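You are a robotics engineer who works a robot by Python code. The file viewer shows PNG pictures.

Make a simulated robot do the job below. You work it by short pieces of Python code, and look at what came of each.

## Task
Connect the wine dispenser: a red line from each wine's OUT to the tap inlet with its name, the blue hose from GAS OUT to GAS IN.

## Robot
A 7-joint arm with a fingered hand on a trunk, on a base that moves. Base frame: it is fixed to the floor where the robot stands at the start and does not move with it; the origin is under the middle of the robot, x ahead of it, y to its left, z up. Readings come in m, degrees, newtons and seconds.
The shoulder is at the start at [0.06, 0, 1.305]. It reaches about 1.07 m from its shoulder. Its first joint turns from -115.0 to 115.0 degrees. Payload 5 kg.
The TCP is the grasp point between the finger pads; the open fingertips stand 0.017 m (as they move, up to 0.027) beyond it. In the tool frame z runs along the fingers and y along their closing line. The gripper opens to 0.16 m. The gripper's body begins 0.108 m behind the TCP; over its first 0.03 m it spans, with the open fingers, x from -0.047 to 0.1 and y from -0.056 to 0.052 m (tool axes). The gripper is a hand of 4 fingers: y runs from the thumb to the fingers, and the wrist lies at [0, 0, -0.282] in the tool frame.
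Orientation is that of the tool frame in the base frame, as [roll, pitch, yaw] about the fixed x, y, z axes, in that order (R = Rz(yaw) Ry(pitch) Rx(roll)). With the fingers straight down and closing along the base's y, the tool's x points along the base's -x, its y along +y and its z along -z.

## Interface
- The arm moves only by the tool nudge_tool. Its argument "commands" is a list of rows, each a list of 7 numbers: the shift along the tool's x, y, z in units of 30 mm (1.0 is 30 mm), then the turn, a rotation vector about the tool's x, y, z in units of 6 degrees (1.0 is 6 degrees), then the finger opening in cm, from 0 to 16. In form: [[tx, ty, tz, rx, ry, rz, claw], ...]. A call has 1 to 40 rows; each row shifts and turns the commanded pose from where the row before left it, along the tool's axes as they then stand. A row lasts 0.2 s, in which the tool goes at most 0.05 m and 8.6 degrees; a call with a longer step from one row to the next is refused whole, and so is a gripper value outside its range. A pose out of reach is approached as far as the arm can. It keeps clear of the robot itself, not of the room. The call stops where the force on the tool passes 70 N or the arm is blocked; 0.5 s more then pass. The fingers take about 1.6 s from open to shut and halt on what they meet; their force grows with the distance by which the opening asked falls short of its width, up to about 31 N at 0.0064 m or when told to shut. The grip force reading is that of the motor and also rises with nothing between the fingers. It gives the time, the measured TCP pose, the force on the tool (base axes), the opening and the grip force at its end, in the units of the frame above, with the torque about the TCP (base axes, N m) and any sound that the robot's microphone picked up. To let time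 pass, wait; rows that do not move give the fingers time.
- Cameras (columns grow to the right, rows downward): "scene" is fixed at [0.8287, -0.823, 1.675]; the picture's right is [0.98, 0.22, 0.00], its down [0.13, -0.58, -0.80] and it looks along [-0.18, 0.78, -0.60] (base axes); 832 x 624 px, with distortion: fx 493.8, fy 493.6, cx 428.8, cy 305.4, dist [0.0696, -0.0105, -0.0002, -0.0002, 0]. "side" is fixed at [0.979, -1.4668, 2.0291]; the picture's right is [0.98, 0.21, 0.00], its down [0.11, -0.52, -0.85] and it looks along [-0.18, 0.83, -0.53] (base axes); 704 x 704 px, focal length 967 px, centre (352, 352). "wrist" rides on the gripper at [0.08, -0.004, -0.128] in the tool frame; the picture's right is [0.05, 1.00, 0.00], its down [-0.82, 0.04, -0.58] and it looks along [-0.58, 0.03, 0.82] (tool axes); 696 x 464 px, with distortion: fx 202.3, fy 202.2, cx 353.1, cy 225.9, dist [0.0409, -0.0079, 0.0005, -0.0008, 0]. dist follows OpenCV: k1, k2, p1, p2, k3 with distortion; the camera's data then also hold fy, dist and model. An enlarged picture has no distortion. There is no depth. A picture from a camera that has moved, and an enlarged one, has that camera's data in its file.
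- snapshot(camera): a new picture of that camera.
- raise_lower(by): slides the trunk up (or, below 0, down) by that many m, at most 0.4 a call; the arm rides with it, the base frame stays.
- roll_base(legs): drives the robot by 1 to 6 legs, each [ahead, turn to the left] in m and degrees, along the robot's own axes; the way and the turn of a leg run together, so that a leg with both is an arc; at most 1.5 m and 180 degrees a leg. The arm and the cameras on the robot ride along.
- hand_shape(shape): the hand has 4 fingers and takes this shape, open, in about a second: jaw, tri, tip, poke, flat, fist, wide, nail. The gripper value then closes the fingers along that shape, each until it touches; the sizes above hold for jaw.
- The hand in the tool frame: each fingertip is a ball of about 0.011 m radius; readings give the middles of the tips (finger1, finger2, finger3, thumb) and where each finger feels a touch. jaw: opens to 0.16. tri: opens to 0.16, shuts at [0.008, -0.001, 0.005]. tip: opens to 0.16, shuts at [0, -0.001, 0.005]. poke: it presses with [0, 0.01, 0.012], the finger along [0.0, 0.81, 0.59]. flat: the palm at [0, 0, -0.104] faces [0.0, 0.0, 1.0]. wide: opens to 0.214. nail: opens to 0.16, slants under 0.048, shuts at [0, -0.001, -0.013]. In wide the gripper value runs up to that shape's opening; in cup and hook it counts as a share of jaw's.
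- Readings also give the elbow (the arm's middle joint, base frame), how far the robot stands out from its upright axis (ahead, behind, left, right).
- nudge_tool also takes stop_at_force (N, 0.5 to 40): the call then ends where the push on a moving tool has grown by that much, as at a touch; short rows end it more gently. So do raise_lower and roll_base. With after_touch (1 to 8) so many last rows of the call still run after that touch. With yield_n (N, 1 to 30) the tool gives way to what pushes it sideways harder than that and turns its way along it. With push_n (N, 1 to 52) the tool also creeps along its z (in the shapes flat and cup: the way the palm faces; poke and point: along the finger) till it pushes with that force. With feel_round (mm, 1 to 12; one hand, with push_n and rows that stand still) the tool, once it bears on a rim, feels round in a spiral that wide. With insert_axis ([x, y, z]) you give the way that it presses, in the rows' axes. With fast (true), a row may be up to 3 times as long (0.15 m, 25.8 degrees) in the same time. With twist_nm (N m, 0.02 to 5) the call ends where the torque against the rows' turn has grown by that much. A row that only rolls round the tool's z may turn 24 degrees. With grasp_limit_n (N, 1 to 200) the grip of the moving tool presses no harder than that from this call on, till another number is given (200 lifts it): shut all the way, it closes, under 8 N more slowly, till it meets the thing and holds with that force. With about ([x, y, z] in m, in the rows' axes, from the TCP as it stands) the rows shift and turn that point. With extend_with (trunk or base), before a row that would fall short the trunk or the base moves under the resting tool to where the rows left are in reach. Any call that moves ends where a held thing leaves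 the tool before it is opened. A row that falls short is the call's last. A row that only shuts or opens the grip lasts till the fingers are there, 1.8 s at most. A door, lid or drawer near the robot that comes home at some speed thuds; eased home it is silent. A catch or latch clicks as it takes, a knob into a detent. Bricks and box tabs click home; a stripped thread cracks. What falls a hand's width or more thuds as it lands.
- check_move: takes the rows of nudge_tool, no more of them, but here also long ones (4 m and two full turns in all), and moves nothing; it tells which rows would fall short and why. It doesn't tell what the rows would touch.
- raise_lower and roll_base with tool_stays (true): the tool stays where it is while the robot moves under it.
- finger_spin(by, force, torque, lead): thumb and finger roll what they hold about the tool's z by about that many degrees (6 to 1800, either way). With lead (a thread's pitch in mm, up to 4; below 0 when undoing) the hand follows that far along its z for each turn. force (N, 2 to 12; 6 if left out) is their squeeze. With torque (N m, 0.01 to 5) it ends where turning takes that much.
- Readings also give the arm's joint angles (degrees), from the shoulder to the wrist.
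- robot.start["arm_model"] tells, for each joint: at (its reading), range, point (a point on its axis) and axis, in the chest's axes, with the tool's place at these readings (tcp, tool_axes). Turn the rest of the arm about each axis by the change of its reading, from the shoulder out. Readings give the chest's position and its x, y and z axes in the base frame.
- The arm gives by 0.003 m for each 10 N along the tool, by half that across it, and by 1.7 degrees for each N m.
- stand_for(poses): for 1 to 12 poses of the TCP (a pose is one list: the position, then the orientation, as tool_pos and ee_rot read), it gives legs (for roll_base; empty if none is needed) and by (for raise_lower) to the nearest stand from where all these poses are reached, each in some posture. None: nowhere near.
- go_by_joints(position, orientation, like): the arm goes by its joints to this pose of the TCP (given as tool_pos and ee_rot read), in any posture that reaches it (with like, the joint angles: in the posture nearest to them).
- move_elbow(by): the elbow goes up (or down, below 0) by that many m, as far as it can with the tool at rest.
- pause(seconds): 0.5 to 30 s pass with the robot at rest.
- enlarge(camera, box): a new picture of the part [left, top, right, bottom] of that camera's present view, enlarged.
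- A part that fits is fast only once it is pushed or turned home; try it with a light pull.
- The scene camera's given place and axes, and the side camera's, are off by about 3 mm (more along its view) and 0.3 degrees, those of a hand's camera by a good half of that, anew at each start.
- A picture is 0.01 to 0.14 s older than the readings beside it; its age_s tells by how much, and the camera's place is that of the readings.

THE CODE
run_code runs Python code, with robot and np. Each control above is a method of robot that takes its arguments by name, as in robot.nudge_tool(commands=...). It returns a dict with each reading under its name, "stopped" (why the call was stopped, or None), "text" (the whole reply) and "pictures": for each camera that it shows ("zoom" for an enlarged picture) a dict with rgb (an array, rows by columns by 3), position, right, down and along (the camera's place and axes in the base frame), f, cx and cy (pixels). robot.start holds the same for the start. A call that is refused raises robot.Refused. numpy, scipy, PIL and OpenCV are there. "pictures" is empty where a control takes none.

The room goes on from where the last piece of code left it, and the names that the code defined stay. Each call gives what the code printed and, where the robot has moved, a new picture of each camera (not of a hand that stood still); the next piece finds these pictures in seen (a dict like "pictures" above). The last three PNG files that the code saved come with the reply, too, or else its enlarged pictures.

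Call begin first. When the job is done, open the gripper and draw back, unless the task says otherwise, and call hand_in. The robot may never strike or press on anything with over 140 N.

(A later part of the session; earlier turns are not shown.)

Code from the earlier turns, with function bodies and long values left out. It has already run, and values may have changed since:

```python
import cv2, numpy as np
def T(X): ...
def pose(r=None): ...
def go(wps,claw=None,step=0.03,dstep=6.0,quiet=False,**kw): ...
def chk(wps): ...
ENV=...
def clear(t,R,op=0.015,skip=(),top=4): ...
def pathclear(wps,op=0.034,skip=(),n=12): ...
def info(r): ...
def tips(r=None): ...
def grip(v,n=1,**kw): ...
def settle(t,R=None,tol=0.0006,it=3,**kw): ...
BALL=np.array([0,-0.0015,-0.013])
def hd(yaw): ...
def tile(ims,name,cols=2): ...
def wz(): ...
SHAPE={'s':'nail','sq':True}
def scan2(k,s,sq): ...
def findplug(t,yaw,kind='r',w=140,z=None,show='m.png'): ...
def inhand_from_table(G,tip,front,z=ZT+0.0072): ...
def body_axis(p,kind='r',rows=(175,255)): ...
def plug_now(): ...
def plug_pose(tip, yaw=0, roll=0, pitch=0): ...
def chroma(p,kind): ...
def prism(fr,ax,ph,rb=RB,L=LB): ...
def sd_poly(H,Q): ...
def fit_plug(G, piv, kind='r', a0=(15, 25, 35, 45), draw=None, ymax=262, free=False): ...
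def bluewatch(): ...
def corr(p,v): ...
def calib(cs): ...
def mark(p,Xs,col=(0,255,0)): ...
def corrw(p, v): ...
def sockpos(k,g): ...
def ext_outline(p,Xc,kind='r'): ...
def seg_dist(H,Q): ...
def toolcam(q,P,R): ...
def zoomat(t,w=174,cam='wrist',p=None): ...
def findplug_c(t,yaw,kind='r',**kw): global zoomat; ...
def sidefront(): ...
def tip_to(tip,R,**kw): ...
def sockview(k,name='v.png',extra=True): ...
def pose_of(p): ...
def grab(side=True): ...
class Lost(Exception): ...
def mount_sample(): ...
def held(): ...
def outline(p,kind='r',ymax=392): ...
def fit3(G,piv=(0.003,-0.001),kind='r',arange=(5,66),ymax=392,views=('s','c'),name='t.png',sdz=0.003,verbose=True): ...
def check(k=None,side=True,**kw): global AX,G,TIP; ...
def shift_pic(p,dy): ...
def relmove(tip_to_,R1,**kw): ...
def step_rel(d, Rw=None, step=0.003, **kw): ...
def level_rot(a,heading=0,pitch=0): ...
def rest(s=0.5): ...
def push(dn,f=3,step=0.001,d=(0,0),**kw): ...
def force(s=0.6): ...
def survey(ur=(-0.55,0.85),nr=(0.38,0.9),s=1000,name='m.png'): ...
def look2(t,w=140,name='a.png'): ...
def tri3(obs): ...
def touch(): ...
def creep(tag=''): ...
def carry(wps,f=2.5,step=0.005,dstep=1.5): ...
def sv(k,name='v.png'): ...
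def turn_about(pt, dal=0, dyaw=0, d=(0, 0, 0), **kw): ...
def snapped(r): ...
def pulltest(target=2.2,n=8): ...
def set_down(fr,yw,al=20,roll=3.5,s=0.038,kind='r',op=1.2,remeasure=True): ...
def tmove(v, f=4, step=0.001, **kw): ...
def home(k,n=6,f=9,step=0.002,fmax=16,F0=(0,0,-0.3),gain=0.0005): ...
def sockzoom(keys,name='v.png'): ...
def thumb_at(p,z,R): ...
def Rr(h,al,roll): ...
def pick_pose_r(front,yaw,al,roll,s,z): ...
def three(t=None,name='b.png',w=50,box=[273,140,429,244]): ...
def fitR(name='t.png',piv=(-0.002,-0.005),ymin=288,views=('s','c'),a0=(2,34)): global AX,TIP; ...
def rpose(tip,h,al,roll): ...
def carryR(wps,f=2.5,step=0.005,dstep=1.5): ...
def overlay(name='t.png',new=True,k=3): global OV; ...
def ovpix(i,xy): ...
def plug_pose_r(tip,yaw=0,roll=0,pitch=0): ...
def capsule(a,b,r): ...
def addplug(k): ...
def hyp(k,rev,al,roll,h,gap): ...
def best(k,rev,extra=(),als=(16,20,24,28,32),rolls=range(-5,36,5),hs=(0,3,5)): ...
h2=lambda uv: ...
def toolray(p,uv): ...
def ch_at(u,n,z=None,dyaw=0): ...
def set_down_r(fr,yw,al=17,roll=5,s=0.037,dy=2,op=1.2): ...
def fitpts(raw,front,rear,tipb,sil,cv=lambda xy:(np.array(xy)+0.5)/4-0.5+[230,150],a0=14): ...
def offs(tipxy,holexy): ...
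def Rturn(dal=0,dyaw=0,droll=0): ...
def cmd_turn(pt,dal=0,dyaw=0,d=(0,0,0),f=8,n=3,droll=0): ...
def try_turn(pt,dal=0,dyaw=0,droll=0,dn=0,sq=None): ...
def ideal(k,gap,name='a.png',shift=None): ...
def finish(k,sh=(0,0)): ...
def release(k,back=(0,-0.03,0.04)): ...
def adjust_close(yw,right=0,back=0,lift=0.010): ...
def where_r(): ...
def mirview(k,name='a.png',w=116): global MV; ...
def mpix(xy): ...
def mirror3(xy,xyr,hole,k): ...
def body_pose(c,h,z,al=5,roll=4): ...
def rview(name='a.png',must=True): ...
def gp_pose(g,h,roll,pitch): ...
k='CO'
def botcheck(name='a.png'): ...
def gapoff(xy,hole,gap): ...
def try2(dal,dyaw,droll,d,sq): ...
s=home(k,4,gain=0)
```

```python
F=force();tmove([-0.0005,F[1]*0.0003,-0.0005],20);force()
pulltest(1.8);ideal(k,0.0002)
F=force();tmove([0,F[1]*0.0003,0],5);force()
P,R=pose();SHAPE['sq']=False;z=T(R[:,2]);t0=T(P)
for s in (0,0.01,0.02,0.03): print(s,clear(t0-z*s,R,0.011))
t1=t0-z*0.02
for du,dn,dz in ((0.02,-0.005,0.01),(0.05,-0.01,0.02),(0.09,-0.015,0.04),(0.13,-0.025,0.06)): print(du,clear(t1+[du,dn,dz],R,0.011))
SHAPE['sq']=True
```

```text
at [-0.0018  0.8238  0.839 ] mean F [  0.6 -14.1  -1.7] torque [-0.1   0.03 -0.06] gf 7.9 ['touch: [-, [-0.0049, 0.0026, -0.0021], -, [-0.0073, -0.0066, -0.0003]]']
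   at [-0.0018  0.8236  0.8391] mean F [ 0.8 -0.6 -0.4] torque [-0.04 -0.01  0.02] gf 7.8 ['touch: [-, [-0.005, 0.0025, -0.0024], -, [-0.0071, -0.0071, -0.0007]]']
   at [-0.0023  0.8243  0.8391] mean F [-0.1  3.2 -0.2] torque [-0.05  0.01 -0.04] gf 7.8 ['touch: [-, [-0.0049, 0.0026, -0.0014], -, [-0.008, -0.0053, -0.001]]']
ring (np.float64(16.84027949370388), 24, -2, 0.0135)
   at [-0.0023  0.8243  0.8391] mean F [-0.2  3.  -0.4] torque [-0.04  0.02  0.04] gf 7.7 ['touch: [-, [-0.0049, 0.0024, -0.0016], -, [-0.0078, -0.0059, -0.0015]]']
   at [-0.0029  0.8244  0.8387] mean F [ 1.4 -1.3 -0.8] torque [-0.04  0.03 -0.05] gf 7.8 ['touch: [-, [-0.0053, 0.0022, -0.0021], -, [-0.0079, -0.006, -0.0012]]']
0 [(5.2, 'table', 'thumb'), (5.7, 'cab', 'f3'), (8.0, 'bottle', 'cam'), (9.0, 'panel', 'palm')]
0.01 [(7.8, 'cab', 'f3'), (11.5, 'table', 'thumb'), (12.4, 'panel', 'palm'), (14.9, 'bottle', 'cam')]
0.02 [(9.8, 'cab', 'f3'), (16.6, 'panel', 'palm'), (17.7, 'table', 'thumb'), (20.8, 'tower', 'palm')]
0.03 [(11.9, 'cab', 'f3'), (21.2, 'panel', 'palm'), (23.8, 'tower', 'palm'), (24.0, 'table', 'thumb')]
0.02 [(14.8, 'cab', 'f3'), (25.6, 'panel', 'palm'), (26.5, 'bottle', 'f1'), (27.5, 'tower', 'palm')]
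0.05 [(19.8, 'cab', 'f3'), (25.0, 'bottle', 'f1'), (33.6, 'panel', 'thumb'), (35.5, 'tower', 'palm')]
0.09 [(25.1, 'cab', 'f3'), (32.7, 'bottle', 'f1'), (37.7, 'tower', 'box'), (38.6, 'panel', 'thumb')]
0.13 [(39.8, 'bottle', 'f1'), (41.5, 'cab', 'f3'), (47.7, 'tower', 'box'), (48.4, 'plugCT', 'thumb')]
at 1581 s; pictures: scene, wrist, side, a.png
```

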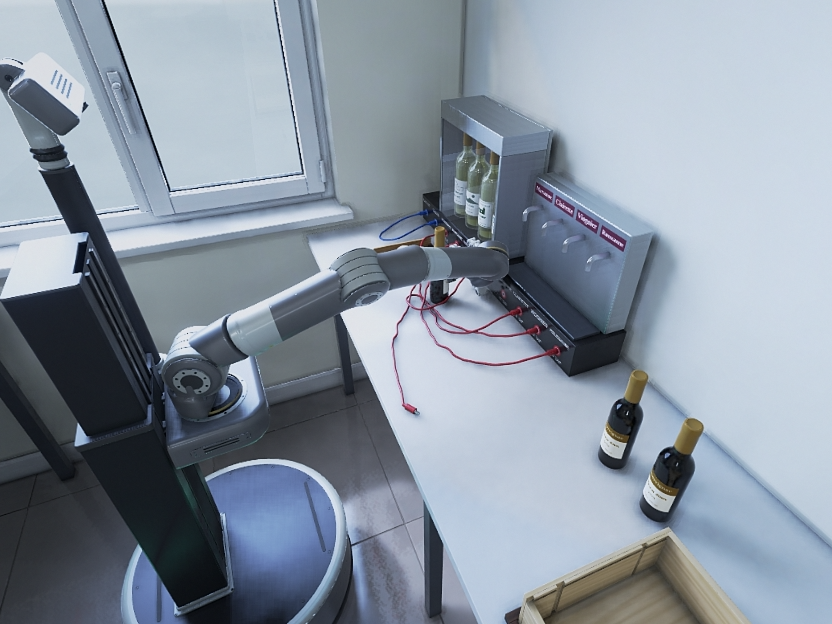

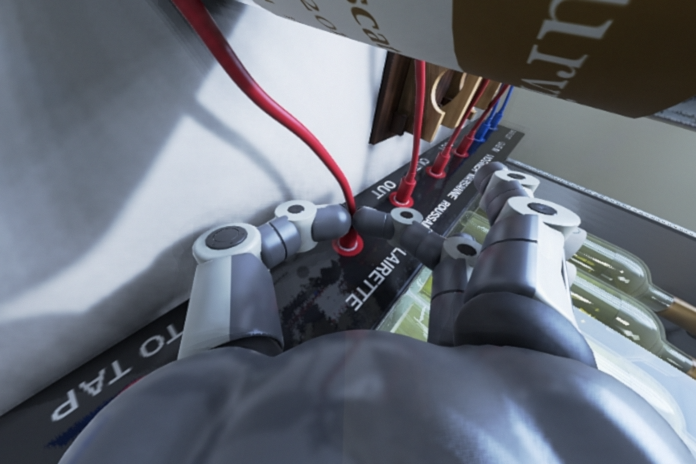

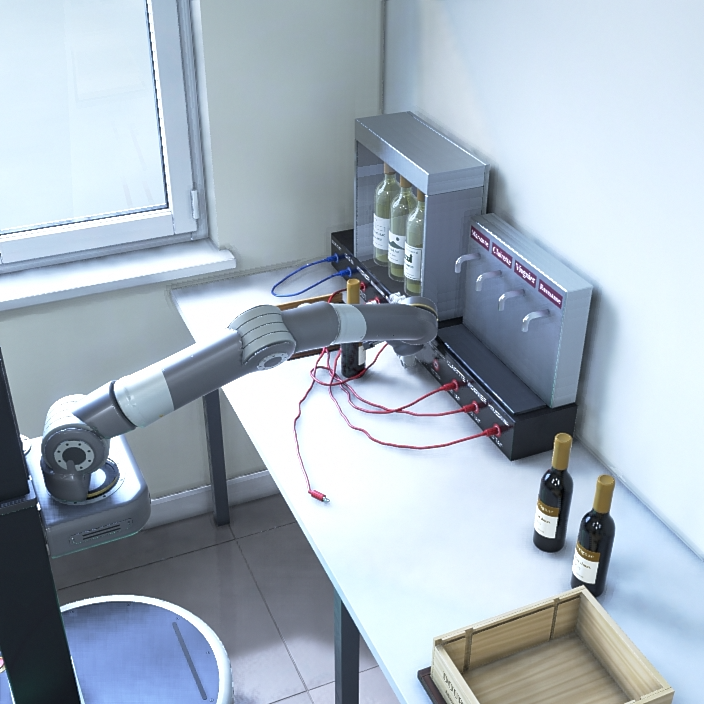

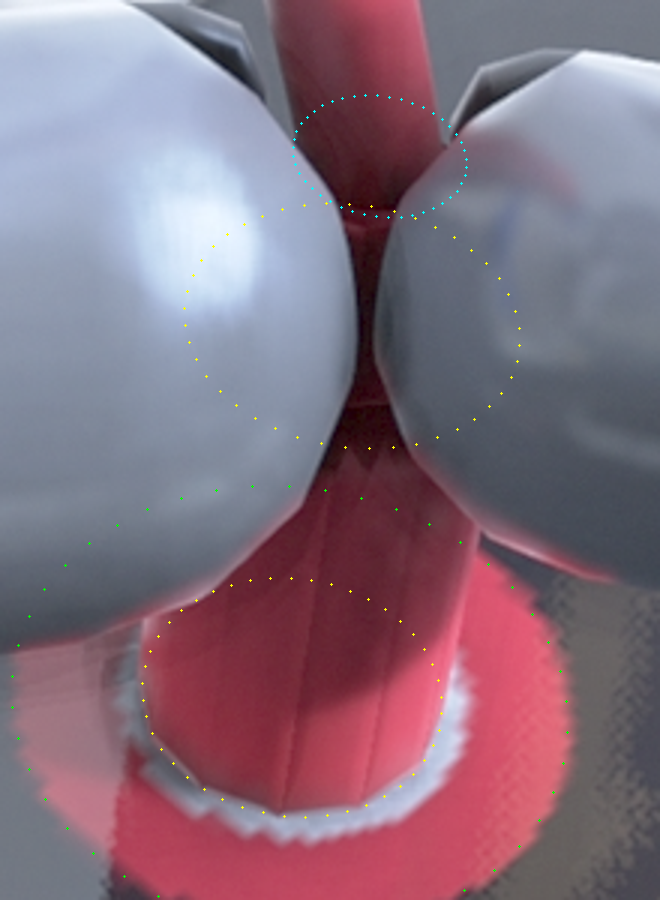

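```python
grip(1.1,3);force();SHAPE['sq']=False
P,R=pose();z=T(R[:,2])
r=tmove(-z*0.02,2.5,step=0.0015);force()
if r['stopped']: raise Lost('bumped')
addplug(k);t1=T(pose()[0])
W=[(t1+[0.05,-0.01,0.02],None),(t1+[0.14,-0.025,0.06],None),((0.25,0.75,0.96),Rr(5,17,30)),((0.33,0.62,0.99),Rr(-15,15,10))]
w=pathclear(W,0.011);r=chk(W)
if min(w)[0]>9 and 'every row' in r['text']:
    r=go(W[:2],step=0.004,stop_at_force=2.5)
    if not r['stopped']: r=go(W[2:],step=0.012,dstep=3)
info(r);rest();sockzoom(['RO','CO','CT']);survey(ur=(-0.35,0.5),s=1500)
```

```text
t 1583.2 stop: None | T [-0.004   0.8233  0.8391] z [-0.7526  0.2082 -0.6246] x [-0.1041 -0.9744 -0.1994] | F [-0.7  0.   0.2] open 0.0108 gf 0.2 q [17.1, 60.0, 37.4, 59.2, 5.5, 60.5, -116.1]
    mean force: [-0.57, -0.75, -0.15]
   at [-0.004   0.8233  0.8391] mean F [-0.1 -0.1 -0.2] torque [-0.01  0.02  0.  ] gf 0.2 []
   at [0.0137 0.8191 0.8497] mean F [-0.  -0.1 -0.1] torque [-0.03  0.06  0.  ] gf 0.1 []
clear [(11.2, 'cab', 'f3'), (21.2, 'cab', 'f3'), (44.8, 'bottle', 'f1'), (85.1, 'bottle', 'f1')]
every row is in reach
fingertips at the last pose, as now bent (base frame): [[0.624, 0.194, 1.02], [0.69, 0.103, 1.005], [0.679, 0.211, 1.035], [0.701, 0.071, 1.002]]
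t 1595.9 stop: None | T [0.1543 0.795  0.9107] z [-0.7526  0.2082 -0.6246] x [-0.1041 -0.9744 -0.1994] | F [ 0.5  0.6 -0.2] open 0.0107 gf 0.0 q [31.7, 52.9, 39.0, 62.1, 1.4, 75.8, -125.6]
t 1601.5 stop: None | T [0.327  0.6194 0.9891] z [-0.0961  0.2955 -0.9505] x [-0.2906 -0.9216 -0.2571] | F [ 0.4 -0.3 -0.3] open 0.0107 gf 0.1 q [37.4, 11.5, 25.7, 94.7, -14.7, 69.5, -105.7]
   elbow [0.2897 0.1537 1.3226] chest [ 0.2441 -0.0087  0.9495] head [0.1352, -0.2053, 37.4]
at 1602 s; pictures: scene, wrist, side, v.png, m.png
```

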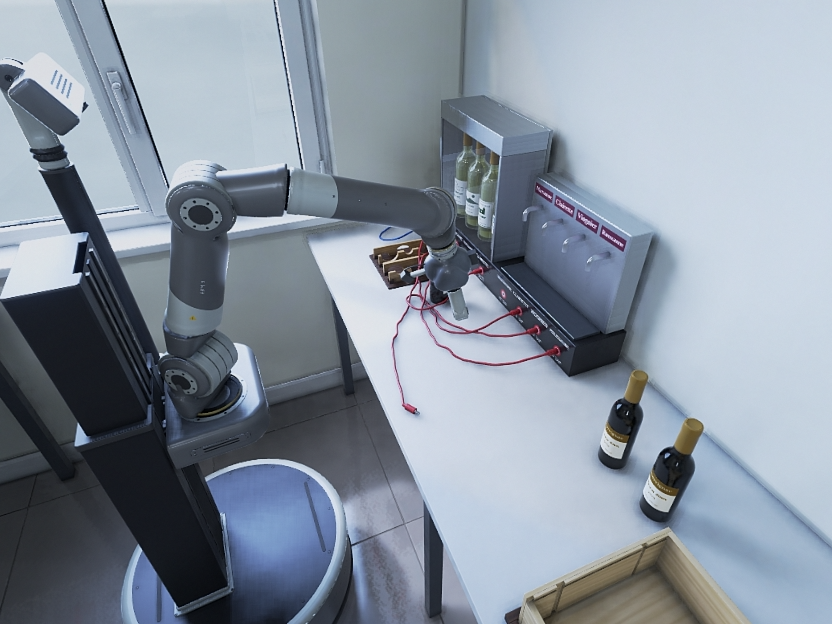

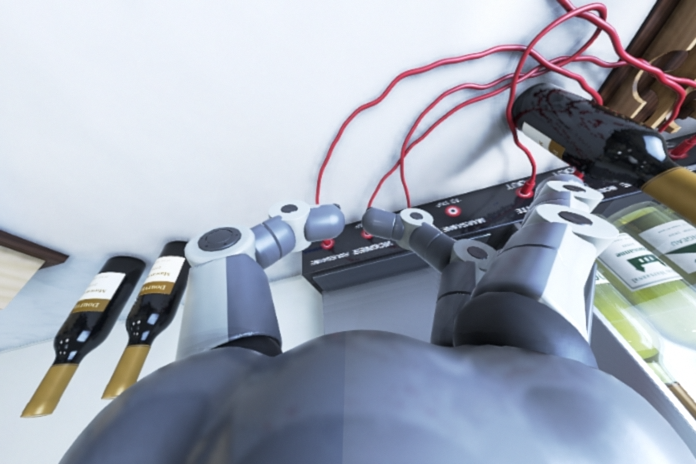

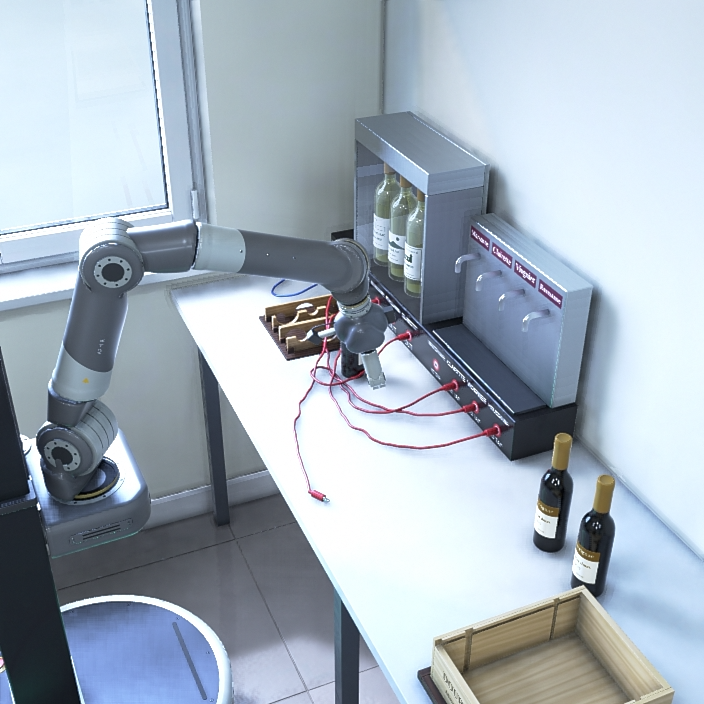

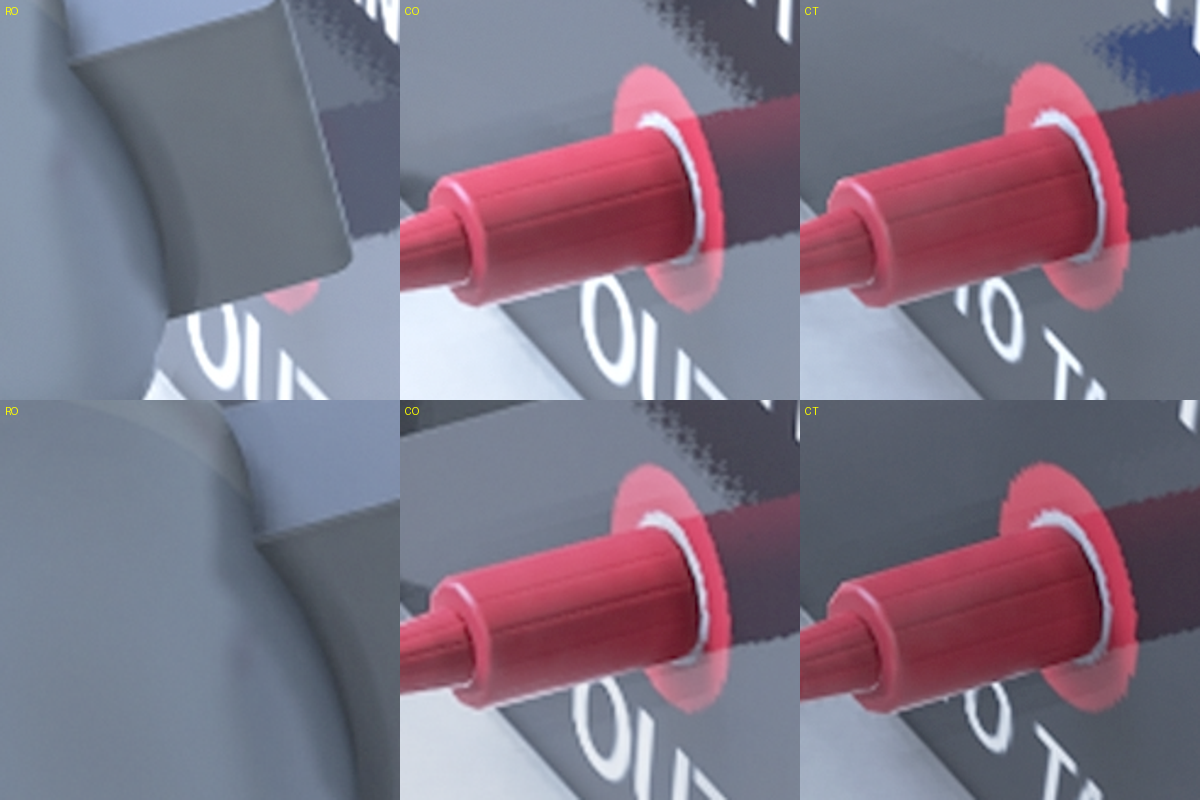

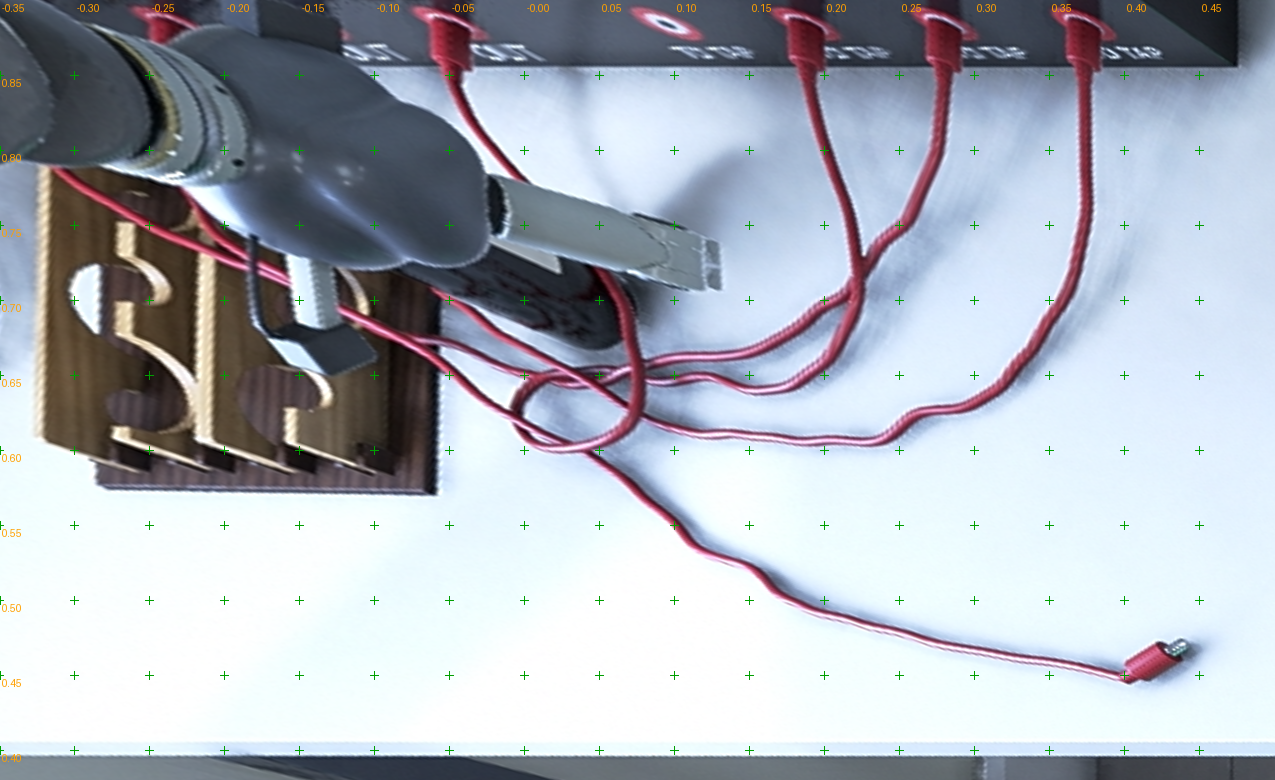

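```python
ENV['cabCO']=capsule(np.array([0.0015,0.825,0.837]),np.array([0.05,0.76,0.818]),0.0035)
fr=np.array([0.432,0.469]);yw=-57
W=[((0.42,0.52,0.96),Rr(-50,15,5)),pick_pose_r(fr,yw,18,5,-0.005,0.875),pick_pose_r(fr,yw-6,19,5,0.037,0.83)]
w=pathclear(W,0.012);r=chk(W)
if min(w)[0]>12 and 'every row' in r['text']:
    r=go(W[:1],claw=1.2,step=0.012,dstep=4)
    r=go(W[1:2],step=0.008,dstep=3,stop_at_force=5);info(r);rest()
    o=findplug_c(fr-hd(yw)[:2]*0.013,yw,'r',w=174);print(o)
```

```text
clear [(151.5, 'bottle', 'f1'), (64.4, 'table', 'thumb'), (19.4, 'table', 'thumb')]
every row is in reach
fingertips at the last pose, as now bent (base frame): [[0.635, 0.062, 0.833], [0.611, -0.049, 0.83], [0.684, 0.033, 0.853], [0.594, -0.079, 0.83]]
t 1604.8 stop: None | T [0.4215 0.5229 0.961 ] z [ 0.1481  0.2308 -0.9617] x [-0.7566 -0.5997 -0.2605] | F [0.5 0.2 0.1] open 0.0108 gf 0.1 q [38.9, 1.1, 18.5, 109.9, -22.3, 62.8, -72.0]
t 1609.7 stop: None | T [0.4388 0.4745 0.8624] z [ 0.2084  0.2316 -0.9502] x [-0.8079 -0.5068 -0.3007] | F [0.2 0.2 0.2] open 0.0108 gf 0.0 q [39.3, 0.9, 16.3, 126.2, -22.1, 42.3, -56.8]
   elbow [0.2612 0.0942 1.3358] chest [ 0.2442 -0.0088  0.9495] head [0.1352, -0.2053, 37.4]
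plug front [0.4331 0.4663] yaw -58.3 len 29.7 width 14.0
(array([0.4331, 0.4663]), np.float64(-58.26950269714166))
at 1610 s; pictures: scene, wrist, side, m.png
```

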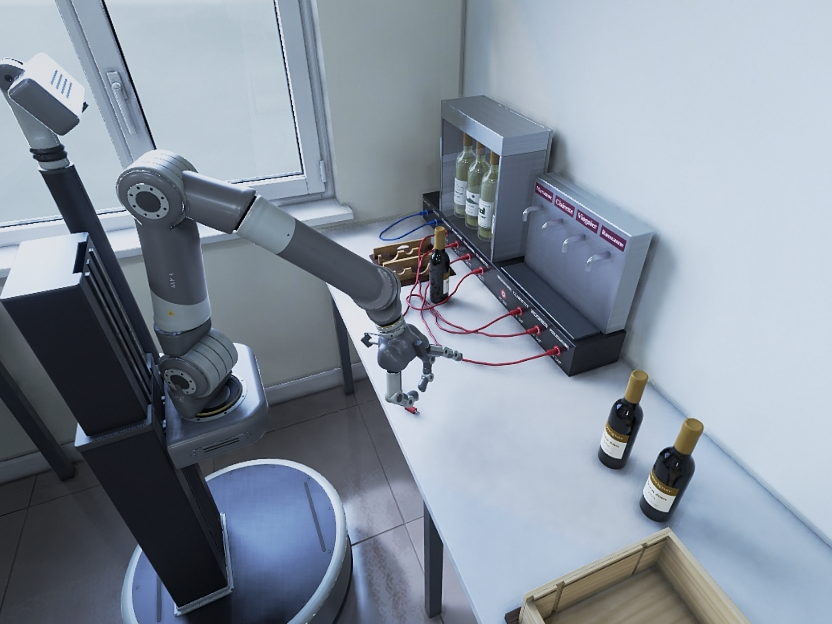

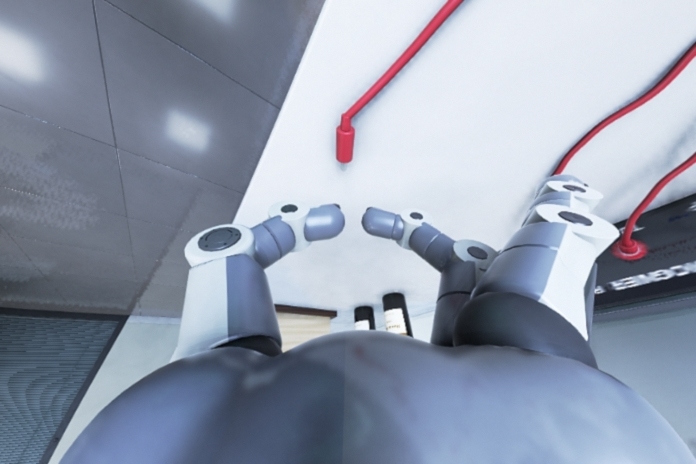

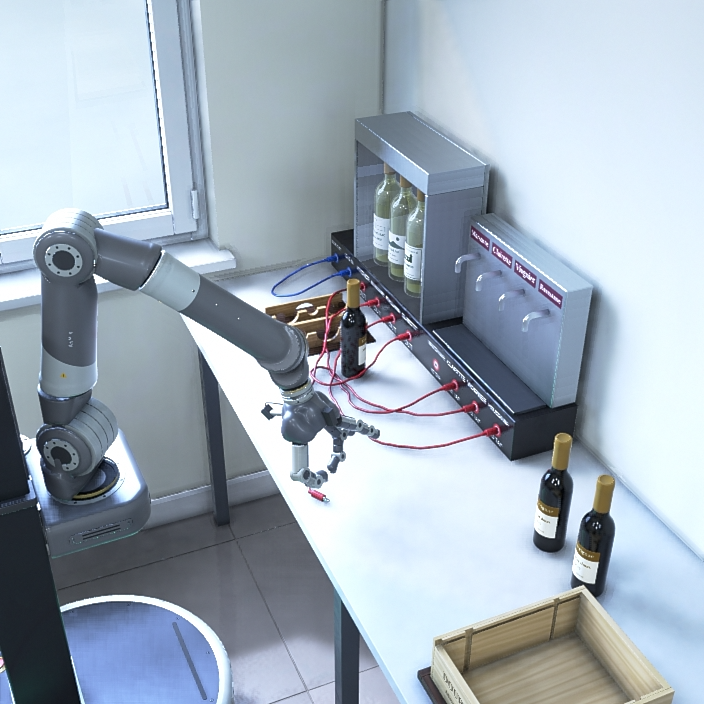

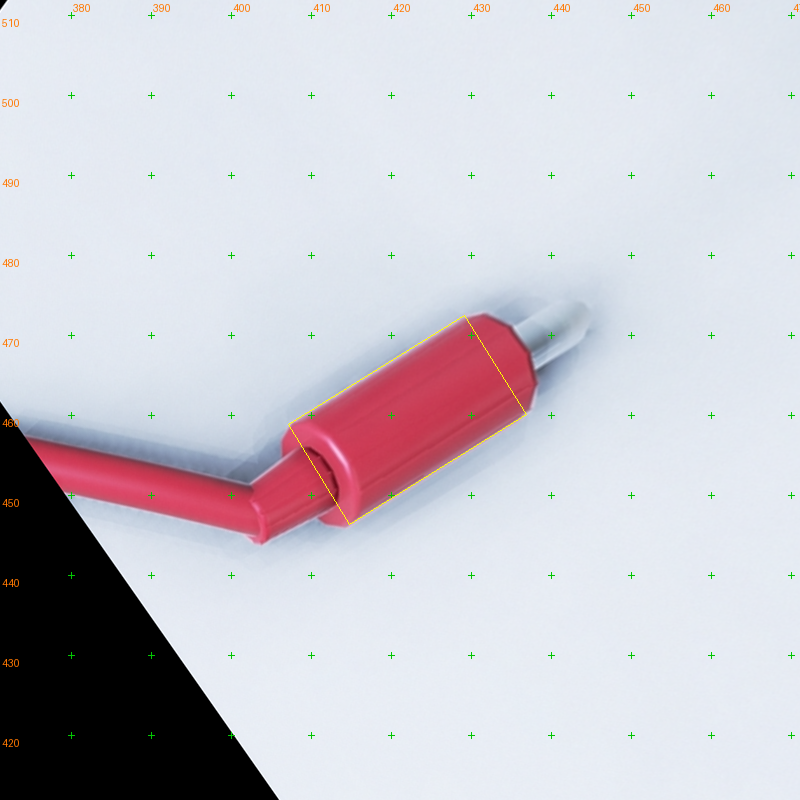

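```python
J=np.array([0.4025,0.4475]);h=-78
def jp(c,z,h=h):
    R=Rr(h,19,5);return np.array([c[0],c[1],z])-T(R@BALL),R
c0=J+hd(h+90)[:2]*0.001
r=go([jp(c0,0.84)],claw=2.0,step=0.008,dstep=3,quiet=True,stop_at_force=4)
rest();settle(*jp(c0,0.823),step=0.003,stop_at_force=3,tol=0.001,it=2);ims=[rview(must=False)]
r=tmove([0,0,-0.013],2.2);force();print(tips());ims.append(rview(must=False))
tile(ims,'a.png',2)
```

```text
t 1615.7 stop: None | T [0.4066 0.4509 0.8127] z [ 0.2977  0.1486 -0.943 ] x [-0.9325 -0.1661 -0.3206] | F [-0.5  1.1 -0.5] open 0.0166 gf 0.0 q [33.2, 3.9, 19.0, 132.2, -39.7, 40.7, -11.3]
   F [-0.5  1.1 -0.5] gf 0.0 idle y 0.126 None
t 1618.5 stop: stopped in row 12: the force on the tool changed by as much as was asked; the commanded pose now lies on the row's line, as far along as the tool got | T [0.4065 0.4516 0.8029] z [ 0.2977  0.1486 -0.943 ] x [-0.9325 -0.1661 -0.3206] | F [-0.7  0.6  0.1] open 0.0186 gf 0.1 q [32.8, 5.1, 18.8, 132.7, -41.1, 39.4, -8.9]
    touch: [-, -, -, [0.0091, -0.0237, -0.0011]] | stopped in row 12: the force on the tool changed by as much as was asked; the commanded pose now lies on the row's line, as far along as the tool got
   at [0.4066 0.4516 0.8029] mean F [ 0.  -0.1  0.2] torque [ 0.02  0.01 -0.03] gf 0.0 []
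[[0.3487 0.5668 0.8187]
 [0.3993 0.4699 0.8147]
 [0.404  0.575  0.8375]
 [0.4062 0.4276 0.8139]]
   F [-0.6  0.2  0.3] gf 0.0 idle y 0.126 None
at 1619 s; pictures: scene, wrist, side, a.png
```

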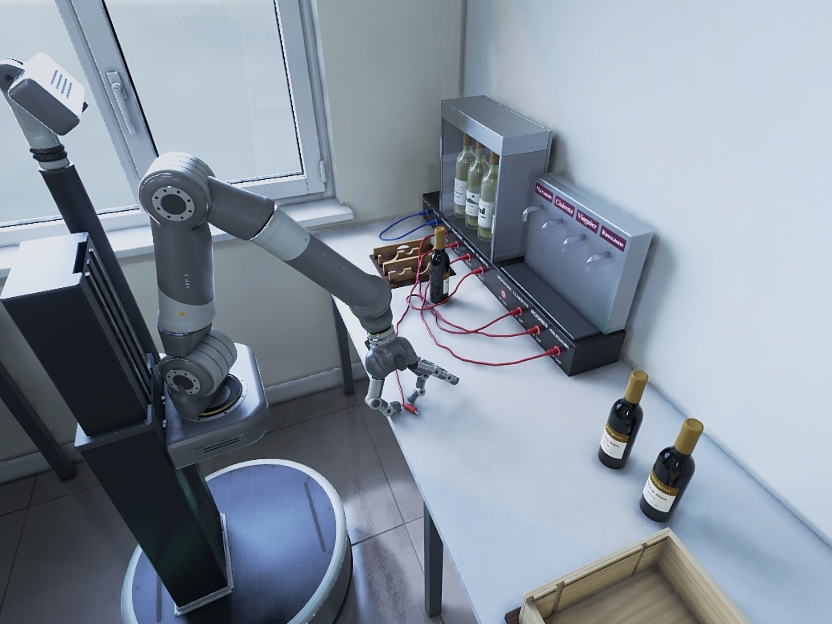

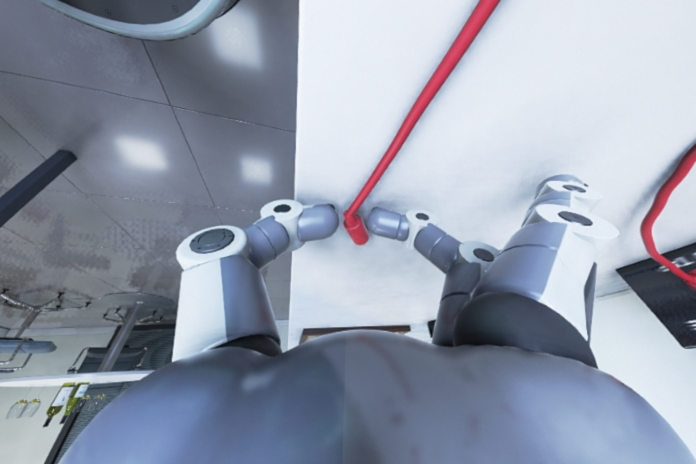

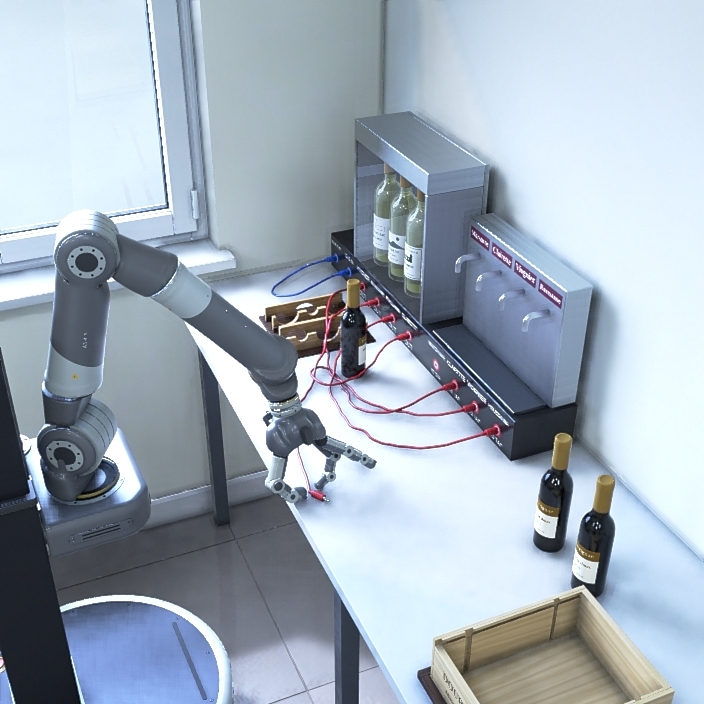

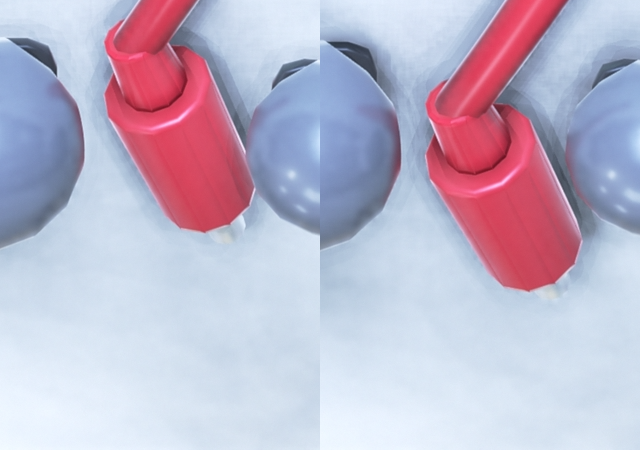

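```python
tmove([0,0,0.001],4);tmove(-hd(h)*0.005,3);ims=[rview(must=False)]
for i in range(2):
    tmove(hd(0)*0.009,2.5);ims.append(rview(must=False))
tile(ims,'a.png',3)
o=findplug_c(np.array([0.421,0.462]),-80,'r',w=174);print(o,tips())
```

```text
F [-0.3  0.7  0. ] gf 0.1 idle y 0.126 None
   F [ 0.2 -0.5 -0.3] gf 0.1 idle y 0.126 None
   F [ 0.  -0.5  0.2] gf 0.0 idle y 0.126 None
plug front [0.441  0.4716] yaw -72.3 len 30.8 width 13.8
(array([0.441 , 0.4716]), np.float64(-72.27239419306693)) [[0.3434 0.5842 0.8198]
 [0.3938 0.4873 0.8158]
 [0.3986 0.5923 0.8386]
 [0.4006 0.445  0.815 ]]
at 1626 s; pictures: scene, wrist, side, a.png, m.png
```

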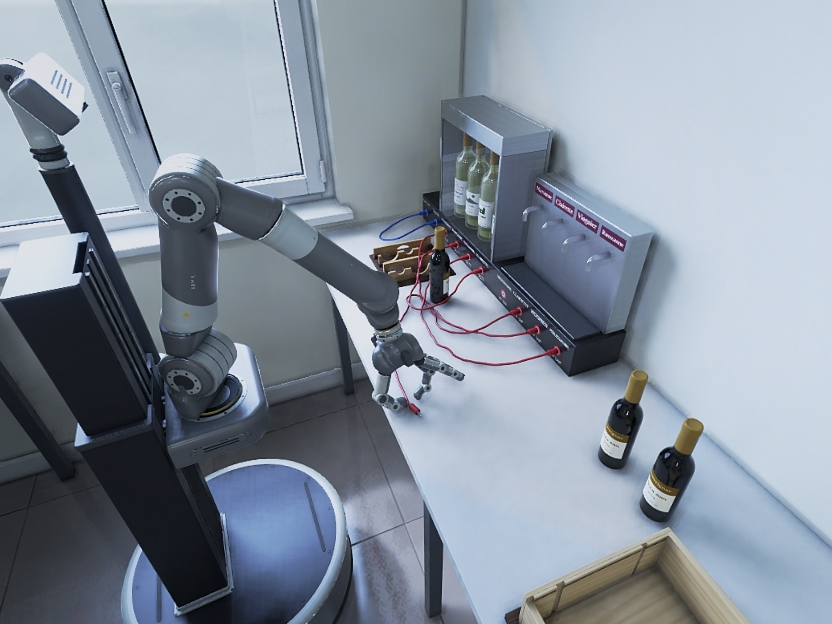

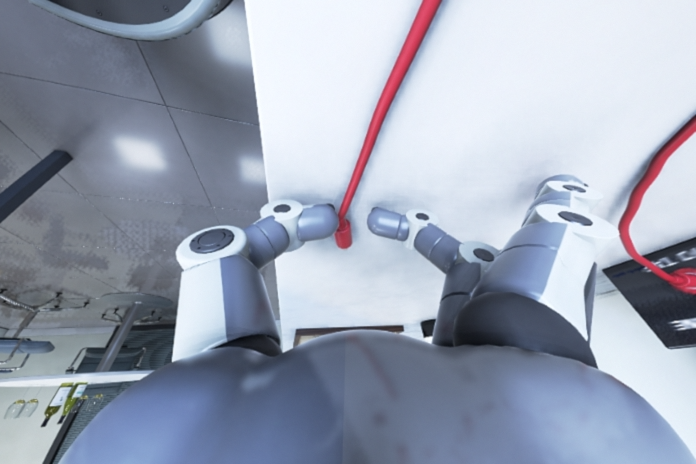

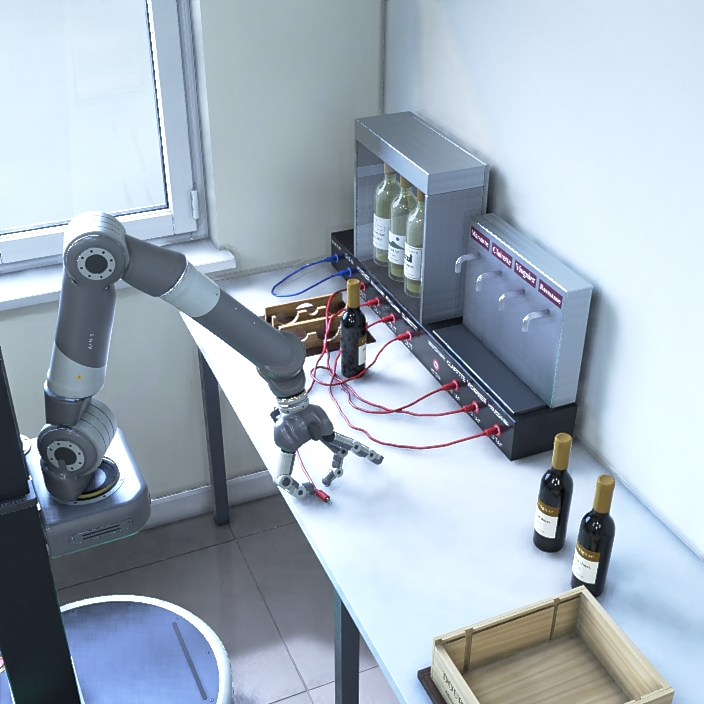

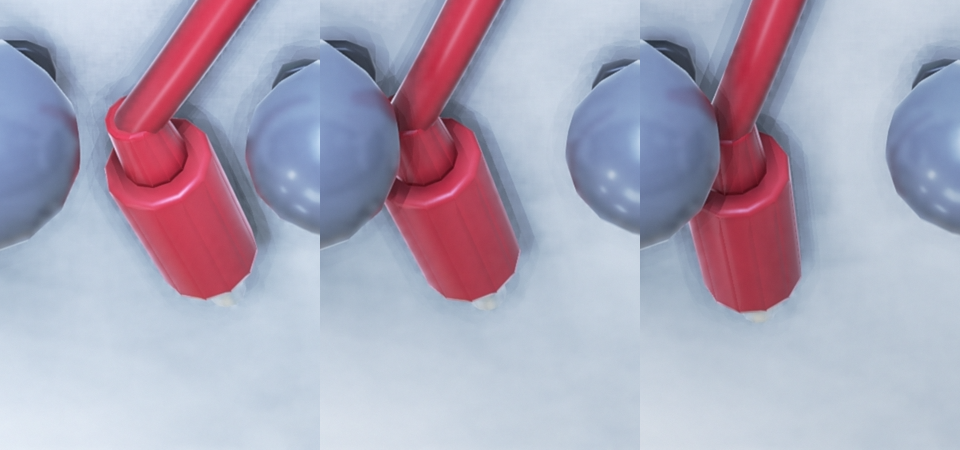

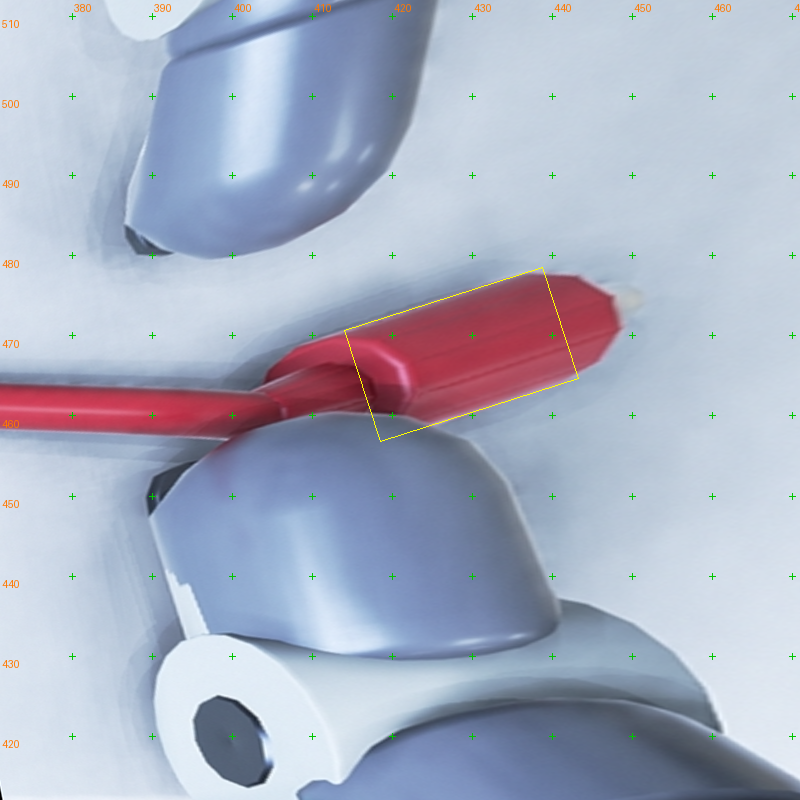

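```python
tmove(hd(0)*0.003,2.5);ims=[rview(must=False)]
tmove(hd(h-90)*0.0085,2.5);grip(1.3,2);r=tmove([0,0,-0.005],2.2);force();ims.append(rview(must=False));tile(ims,'a.png',2)
print(where_r(),tips())
```

```text
F [-0.6  0.5 -0.1] gf 0.1 idle y 0.126 None
t 1630.2 stop: None | T [0.4042 0.4643 0.8038] z [ 0.298   0.1481 -0.943 ] x [-0.9328 -0.1645 -0.3206] | F [-0.  -0.4  0.2] open 0.0131 gf 0.2 q [31.8, 6.5, 18.8, 130.8, -41.8, 40.5, -8.2]
    mean force: [-0.17, 0.29, 0.11]
t 1631.7 stop: stopped in row 5: the force on the tool changed by as much as was asked; the commanded pose now lies on the row's line, as far along as the tool got | T [0.4027 0.4622 0.8026] z [ 0.2965  0.1466 -0.9437] x [-0.9331 -0.1662 -0.319 ] | F [ 0.1 -0.3 -0.1] open 0.0137 gf 0.0 q [31.7, 6.5, 18.7, 131.0, -41.9, 40.4, -7.9]
    touch: [-, -, -, [0.0078, -0.0202, -0.0018]] | stopped in row 5: the force on the tool changed by as much as was asked; the commanded pose now lies on the row's line, as far along as the tool got
   at [0.4024 0.4636 0.8018] mean F [-0.2 -0.2  0.5] torque [-0.03  0.01  0.01] gf 0.0 ['touch: [-, -, -, [0.0069, -0.0211, -0.0019]]']
   F [-0.5  0.8  0.9] gf 0.0 idle y 0.125 touch: [-, -, -, [0.0069, -0.0211, -0.0019]]
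cable x 343.75 front y 356
(np.float64(0.0022402597402597403), np.float64(0.0)) [[0.3453 0.5784 0.8166]
 [0.3946 0.4787 0.815 ]
 [0.4025 0.5861 0.8339]
 [0.4019 0.4426 0.8133]]
at 1632 s; pictures: scene, wrist, side, a.png
```

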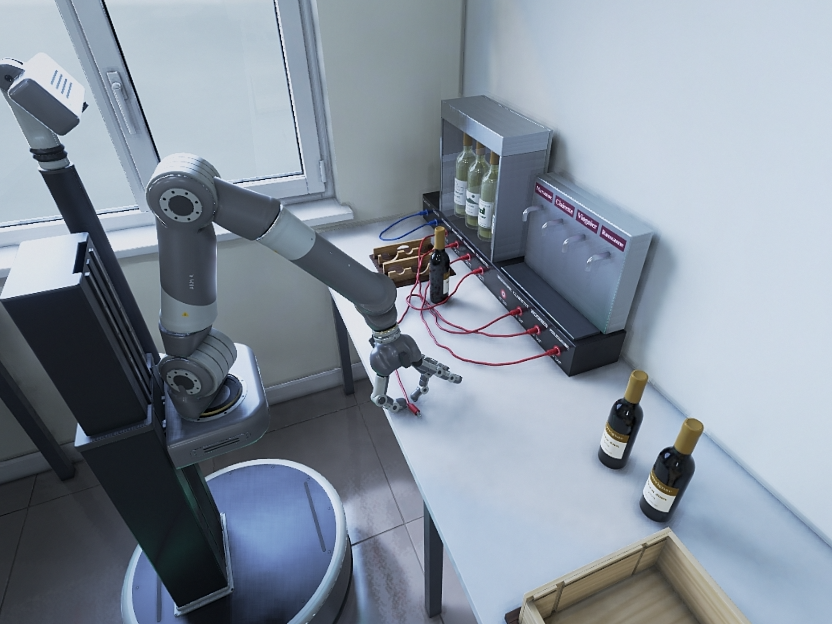

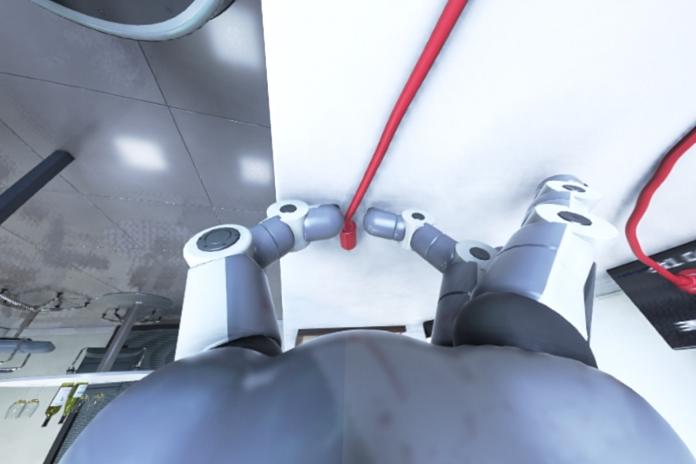

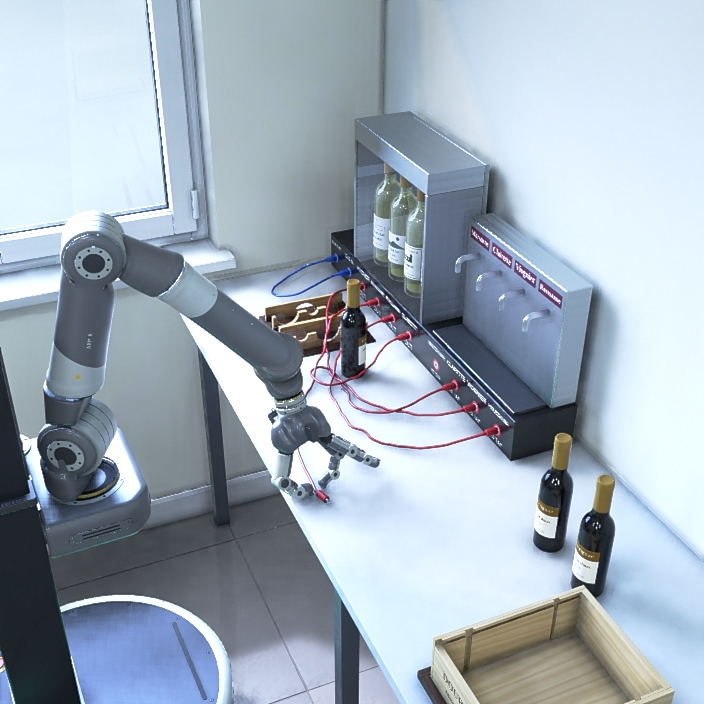

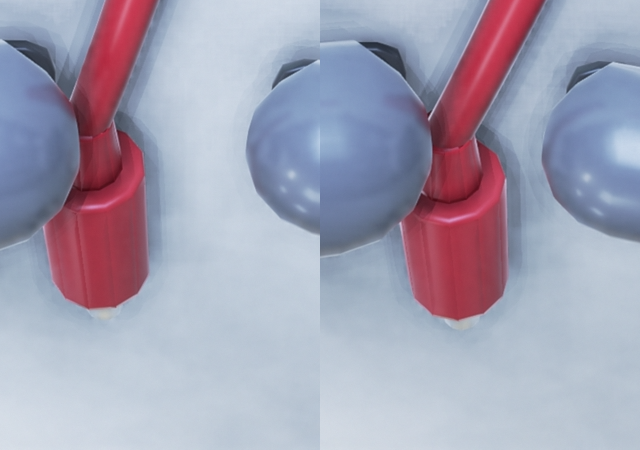

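```python
adjust_close(h,0.0018,-0.002,lift=0.008)
grip(0,2,grasp_limit_n=6);rview().save('b.png')
k='MT'
best('MT',True,als=(17,19,21),rolls=range(6,26,3),hs=(0,3,5));SHAPE['sq']=0.5
a_=np.radians(18.5);AX=np.array([-np.cos(a_),-0.0,np.sin(a_)]);TIP=np.array([-0.0485,0.0,0.0138])
NOM=[((0.405,0.475,0.821),-65,8,7),((0.405,0.52,0.829),-40,10,11),((0.385,0.58,0.834),-15,12,13),((0.33,0.645,0.838),8,13,14),((0.26,0.70,0.845),14,14,15),((0.205,0.752,0.85),6,15,14),((0.17,0.785,0.849),1,15,10),((0.143,0.795,0.84),0,15,2)]
W=[gp_pose(*x) for x in NOM];w=pathclear(W,0.0);r=chk(W)
```

```text
t 1635.5 stop: stopped in row 5: the force on the tool changed by as much as was asked; the commanded pose now lies on the row's line, as far along as the tool got | T [0.4052 0.4626 0.8022] z [ 0.2977  0.1486 -0.943 ] x [-0.9325 -0.1661 -0.3206] | F [1.  0.  0.7] open 0.0134 gf 0.0 q [31.8, 6.5, 18.6, 131.0, -41.9, 40.2, -8.2]
    touch: [-, -, -, [0.008, -0.0211, -0.0018]] | stopped in row 5: the force on the tool changed by as much as was asked; the commanded pose now lies on the row's line, as far along as the tool got
   at [0.4052 0.4625 0.8022] mean F [-0.1  0.3  0.6] torque [-0.03 -0.    0.01] gf 0.0 ['touch: [-, -, -, [0.0079, -0.0219, -0.0024]]']
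   F [-0.6  0.3  0.4] gf 0.0 idle y 0.125 touch: [-, -, -, [0.0079, -0.0219, -0.0024]]
t 1637.6 stop: None | T [0.4052 0.4627 0.8024] z [ 0.2974  0.1503 -0.9428] x [-0.9325 -0.1661 -0.3206] | F [-0.1  0.7  1. ] open 0.0 gf 3.1 q [31.8, 6.5, 18.5, 131.0, -41.8, 40.1, -8.2]
    mean force: [0.12, 0.28, 0.6] | touch: [[0.0324, 0.1149, 0.002], [-0.0018, 0.0005, -0.007], -, [-0.005, -0.0045, -0.0039]]
   at [0.4051 0.4628 0.8025] mean F [-0.1  0.3  1. ] torque [0.14 0.04 0.01] gf 3.0 ['touch: [[0.0333, 0.1142, 0.0015], [-0.0009, 0.0008, -0.0077], -, [-0.0049, -0.0046, -0.0037]]']
   F [-0.7  1.3  0. ] gf 3.0 idle y 0.115 touch: [[0.0333, 0.1142, 0.0015], [-0.0009, 0.0008, -0.0077], -, [-0.0049, -0.0046, -0.0037]]
   at [0.4045 0.4644 0.8098] mean F [ 0.   0.3 -0.2] torque [-0.01  0.01  0.02] gf 2.7 ['touch: [-, [-0.0008, 0.0006, -0.007], -, [-0.0042, -0.0052, -0.0044]]']
   F [-0.5  0.3 -0.3] gf 2.7 idle y 0.113 touch: [-, [-0.0008, 0.0006, -0.007], -, [-0.0042, -0.0052, -0.0044]]
t 1640.7 stop: None | T [0.4045 0.4644 0.8098] z [ 0.2977  0.1486 -0.943 ] x [-0.9325 -0.1661 -0.3206] | F [0.  0.7 0. ] open 0.0 gf 3.6 q [32.0, 5.7, 18.7, 130.4, -40.8, 41.4, -10.0]
    mean force: [-0.05, 0.0, -0.64] | touch: [-, [-0.0009, 0.001, -0.0063], -, [-0.0038, -0.0048, -0.0043]]
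   F [0.  0.7 0. ] gf 3.6 idle y 0.113 touch: [-, [-0.0009, 0.001, -0.0063], -, [-0.0038, -0.0048, -0.0043]]
MT rev ()
    (4.0, 21, 12, 5, (21.3, 'bottle', 'f1'), (4.0, 'panel', 'f3'), (4.4, 'cabCO', 'f1'))
    (3.9, 17, 12, 5, (22.8, 'bottle', 'f1'), (3.9, 'panel', 'f3'), (6.1, 'cabCO', 'f1'))
    (3.9, 19, 12, 5, (22.1, 'bottle', 'f1'), (3.9, 'panel', 'f3'), (5.2, 'cabCO', 'f1'))
    (3.9, 21, 15, 5, (21.5, 'cabCT1', 'thumb'), (3.9, 'panel', 'f3'), (8.8, 'cabCO', 'f1'))
clear [(6.4, 'table', 'f1'), (17.3, 'table', 'f1'), (24.1, 'table', 'thumb'), (27.4, 'table', 'thumb'), (30.6, 'table', 'thumb'), (19.4, 'bottle', 'f1'), (9.9, 'bottle', 'f1'), (16.5, 'bottle', 'f1')]
every row is in reach
fingertips at the last pose, as now bent (base frame): [[0.639, 0.415, 0.859], [0.721, 0.347, 0.849], [0.689, 0.442, 0.878], [0.734, 0.327, 0.845]]
at 1641 s; pictures: scene, wrist, side, a.png, b.png
```

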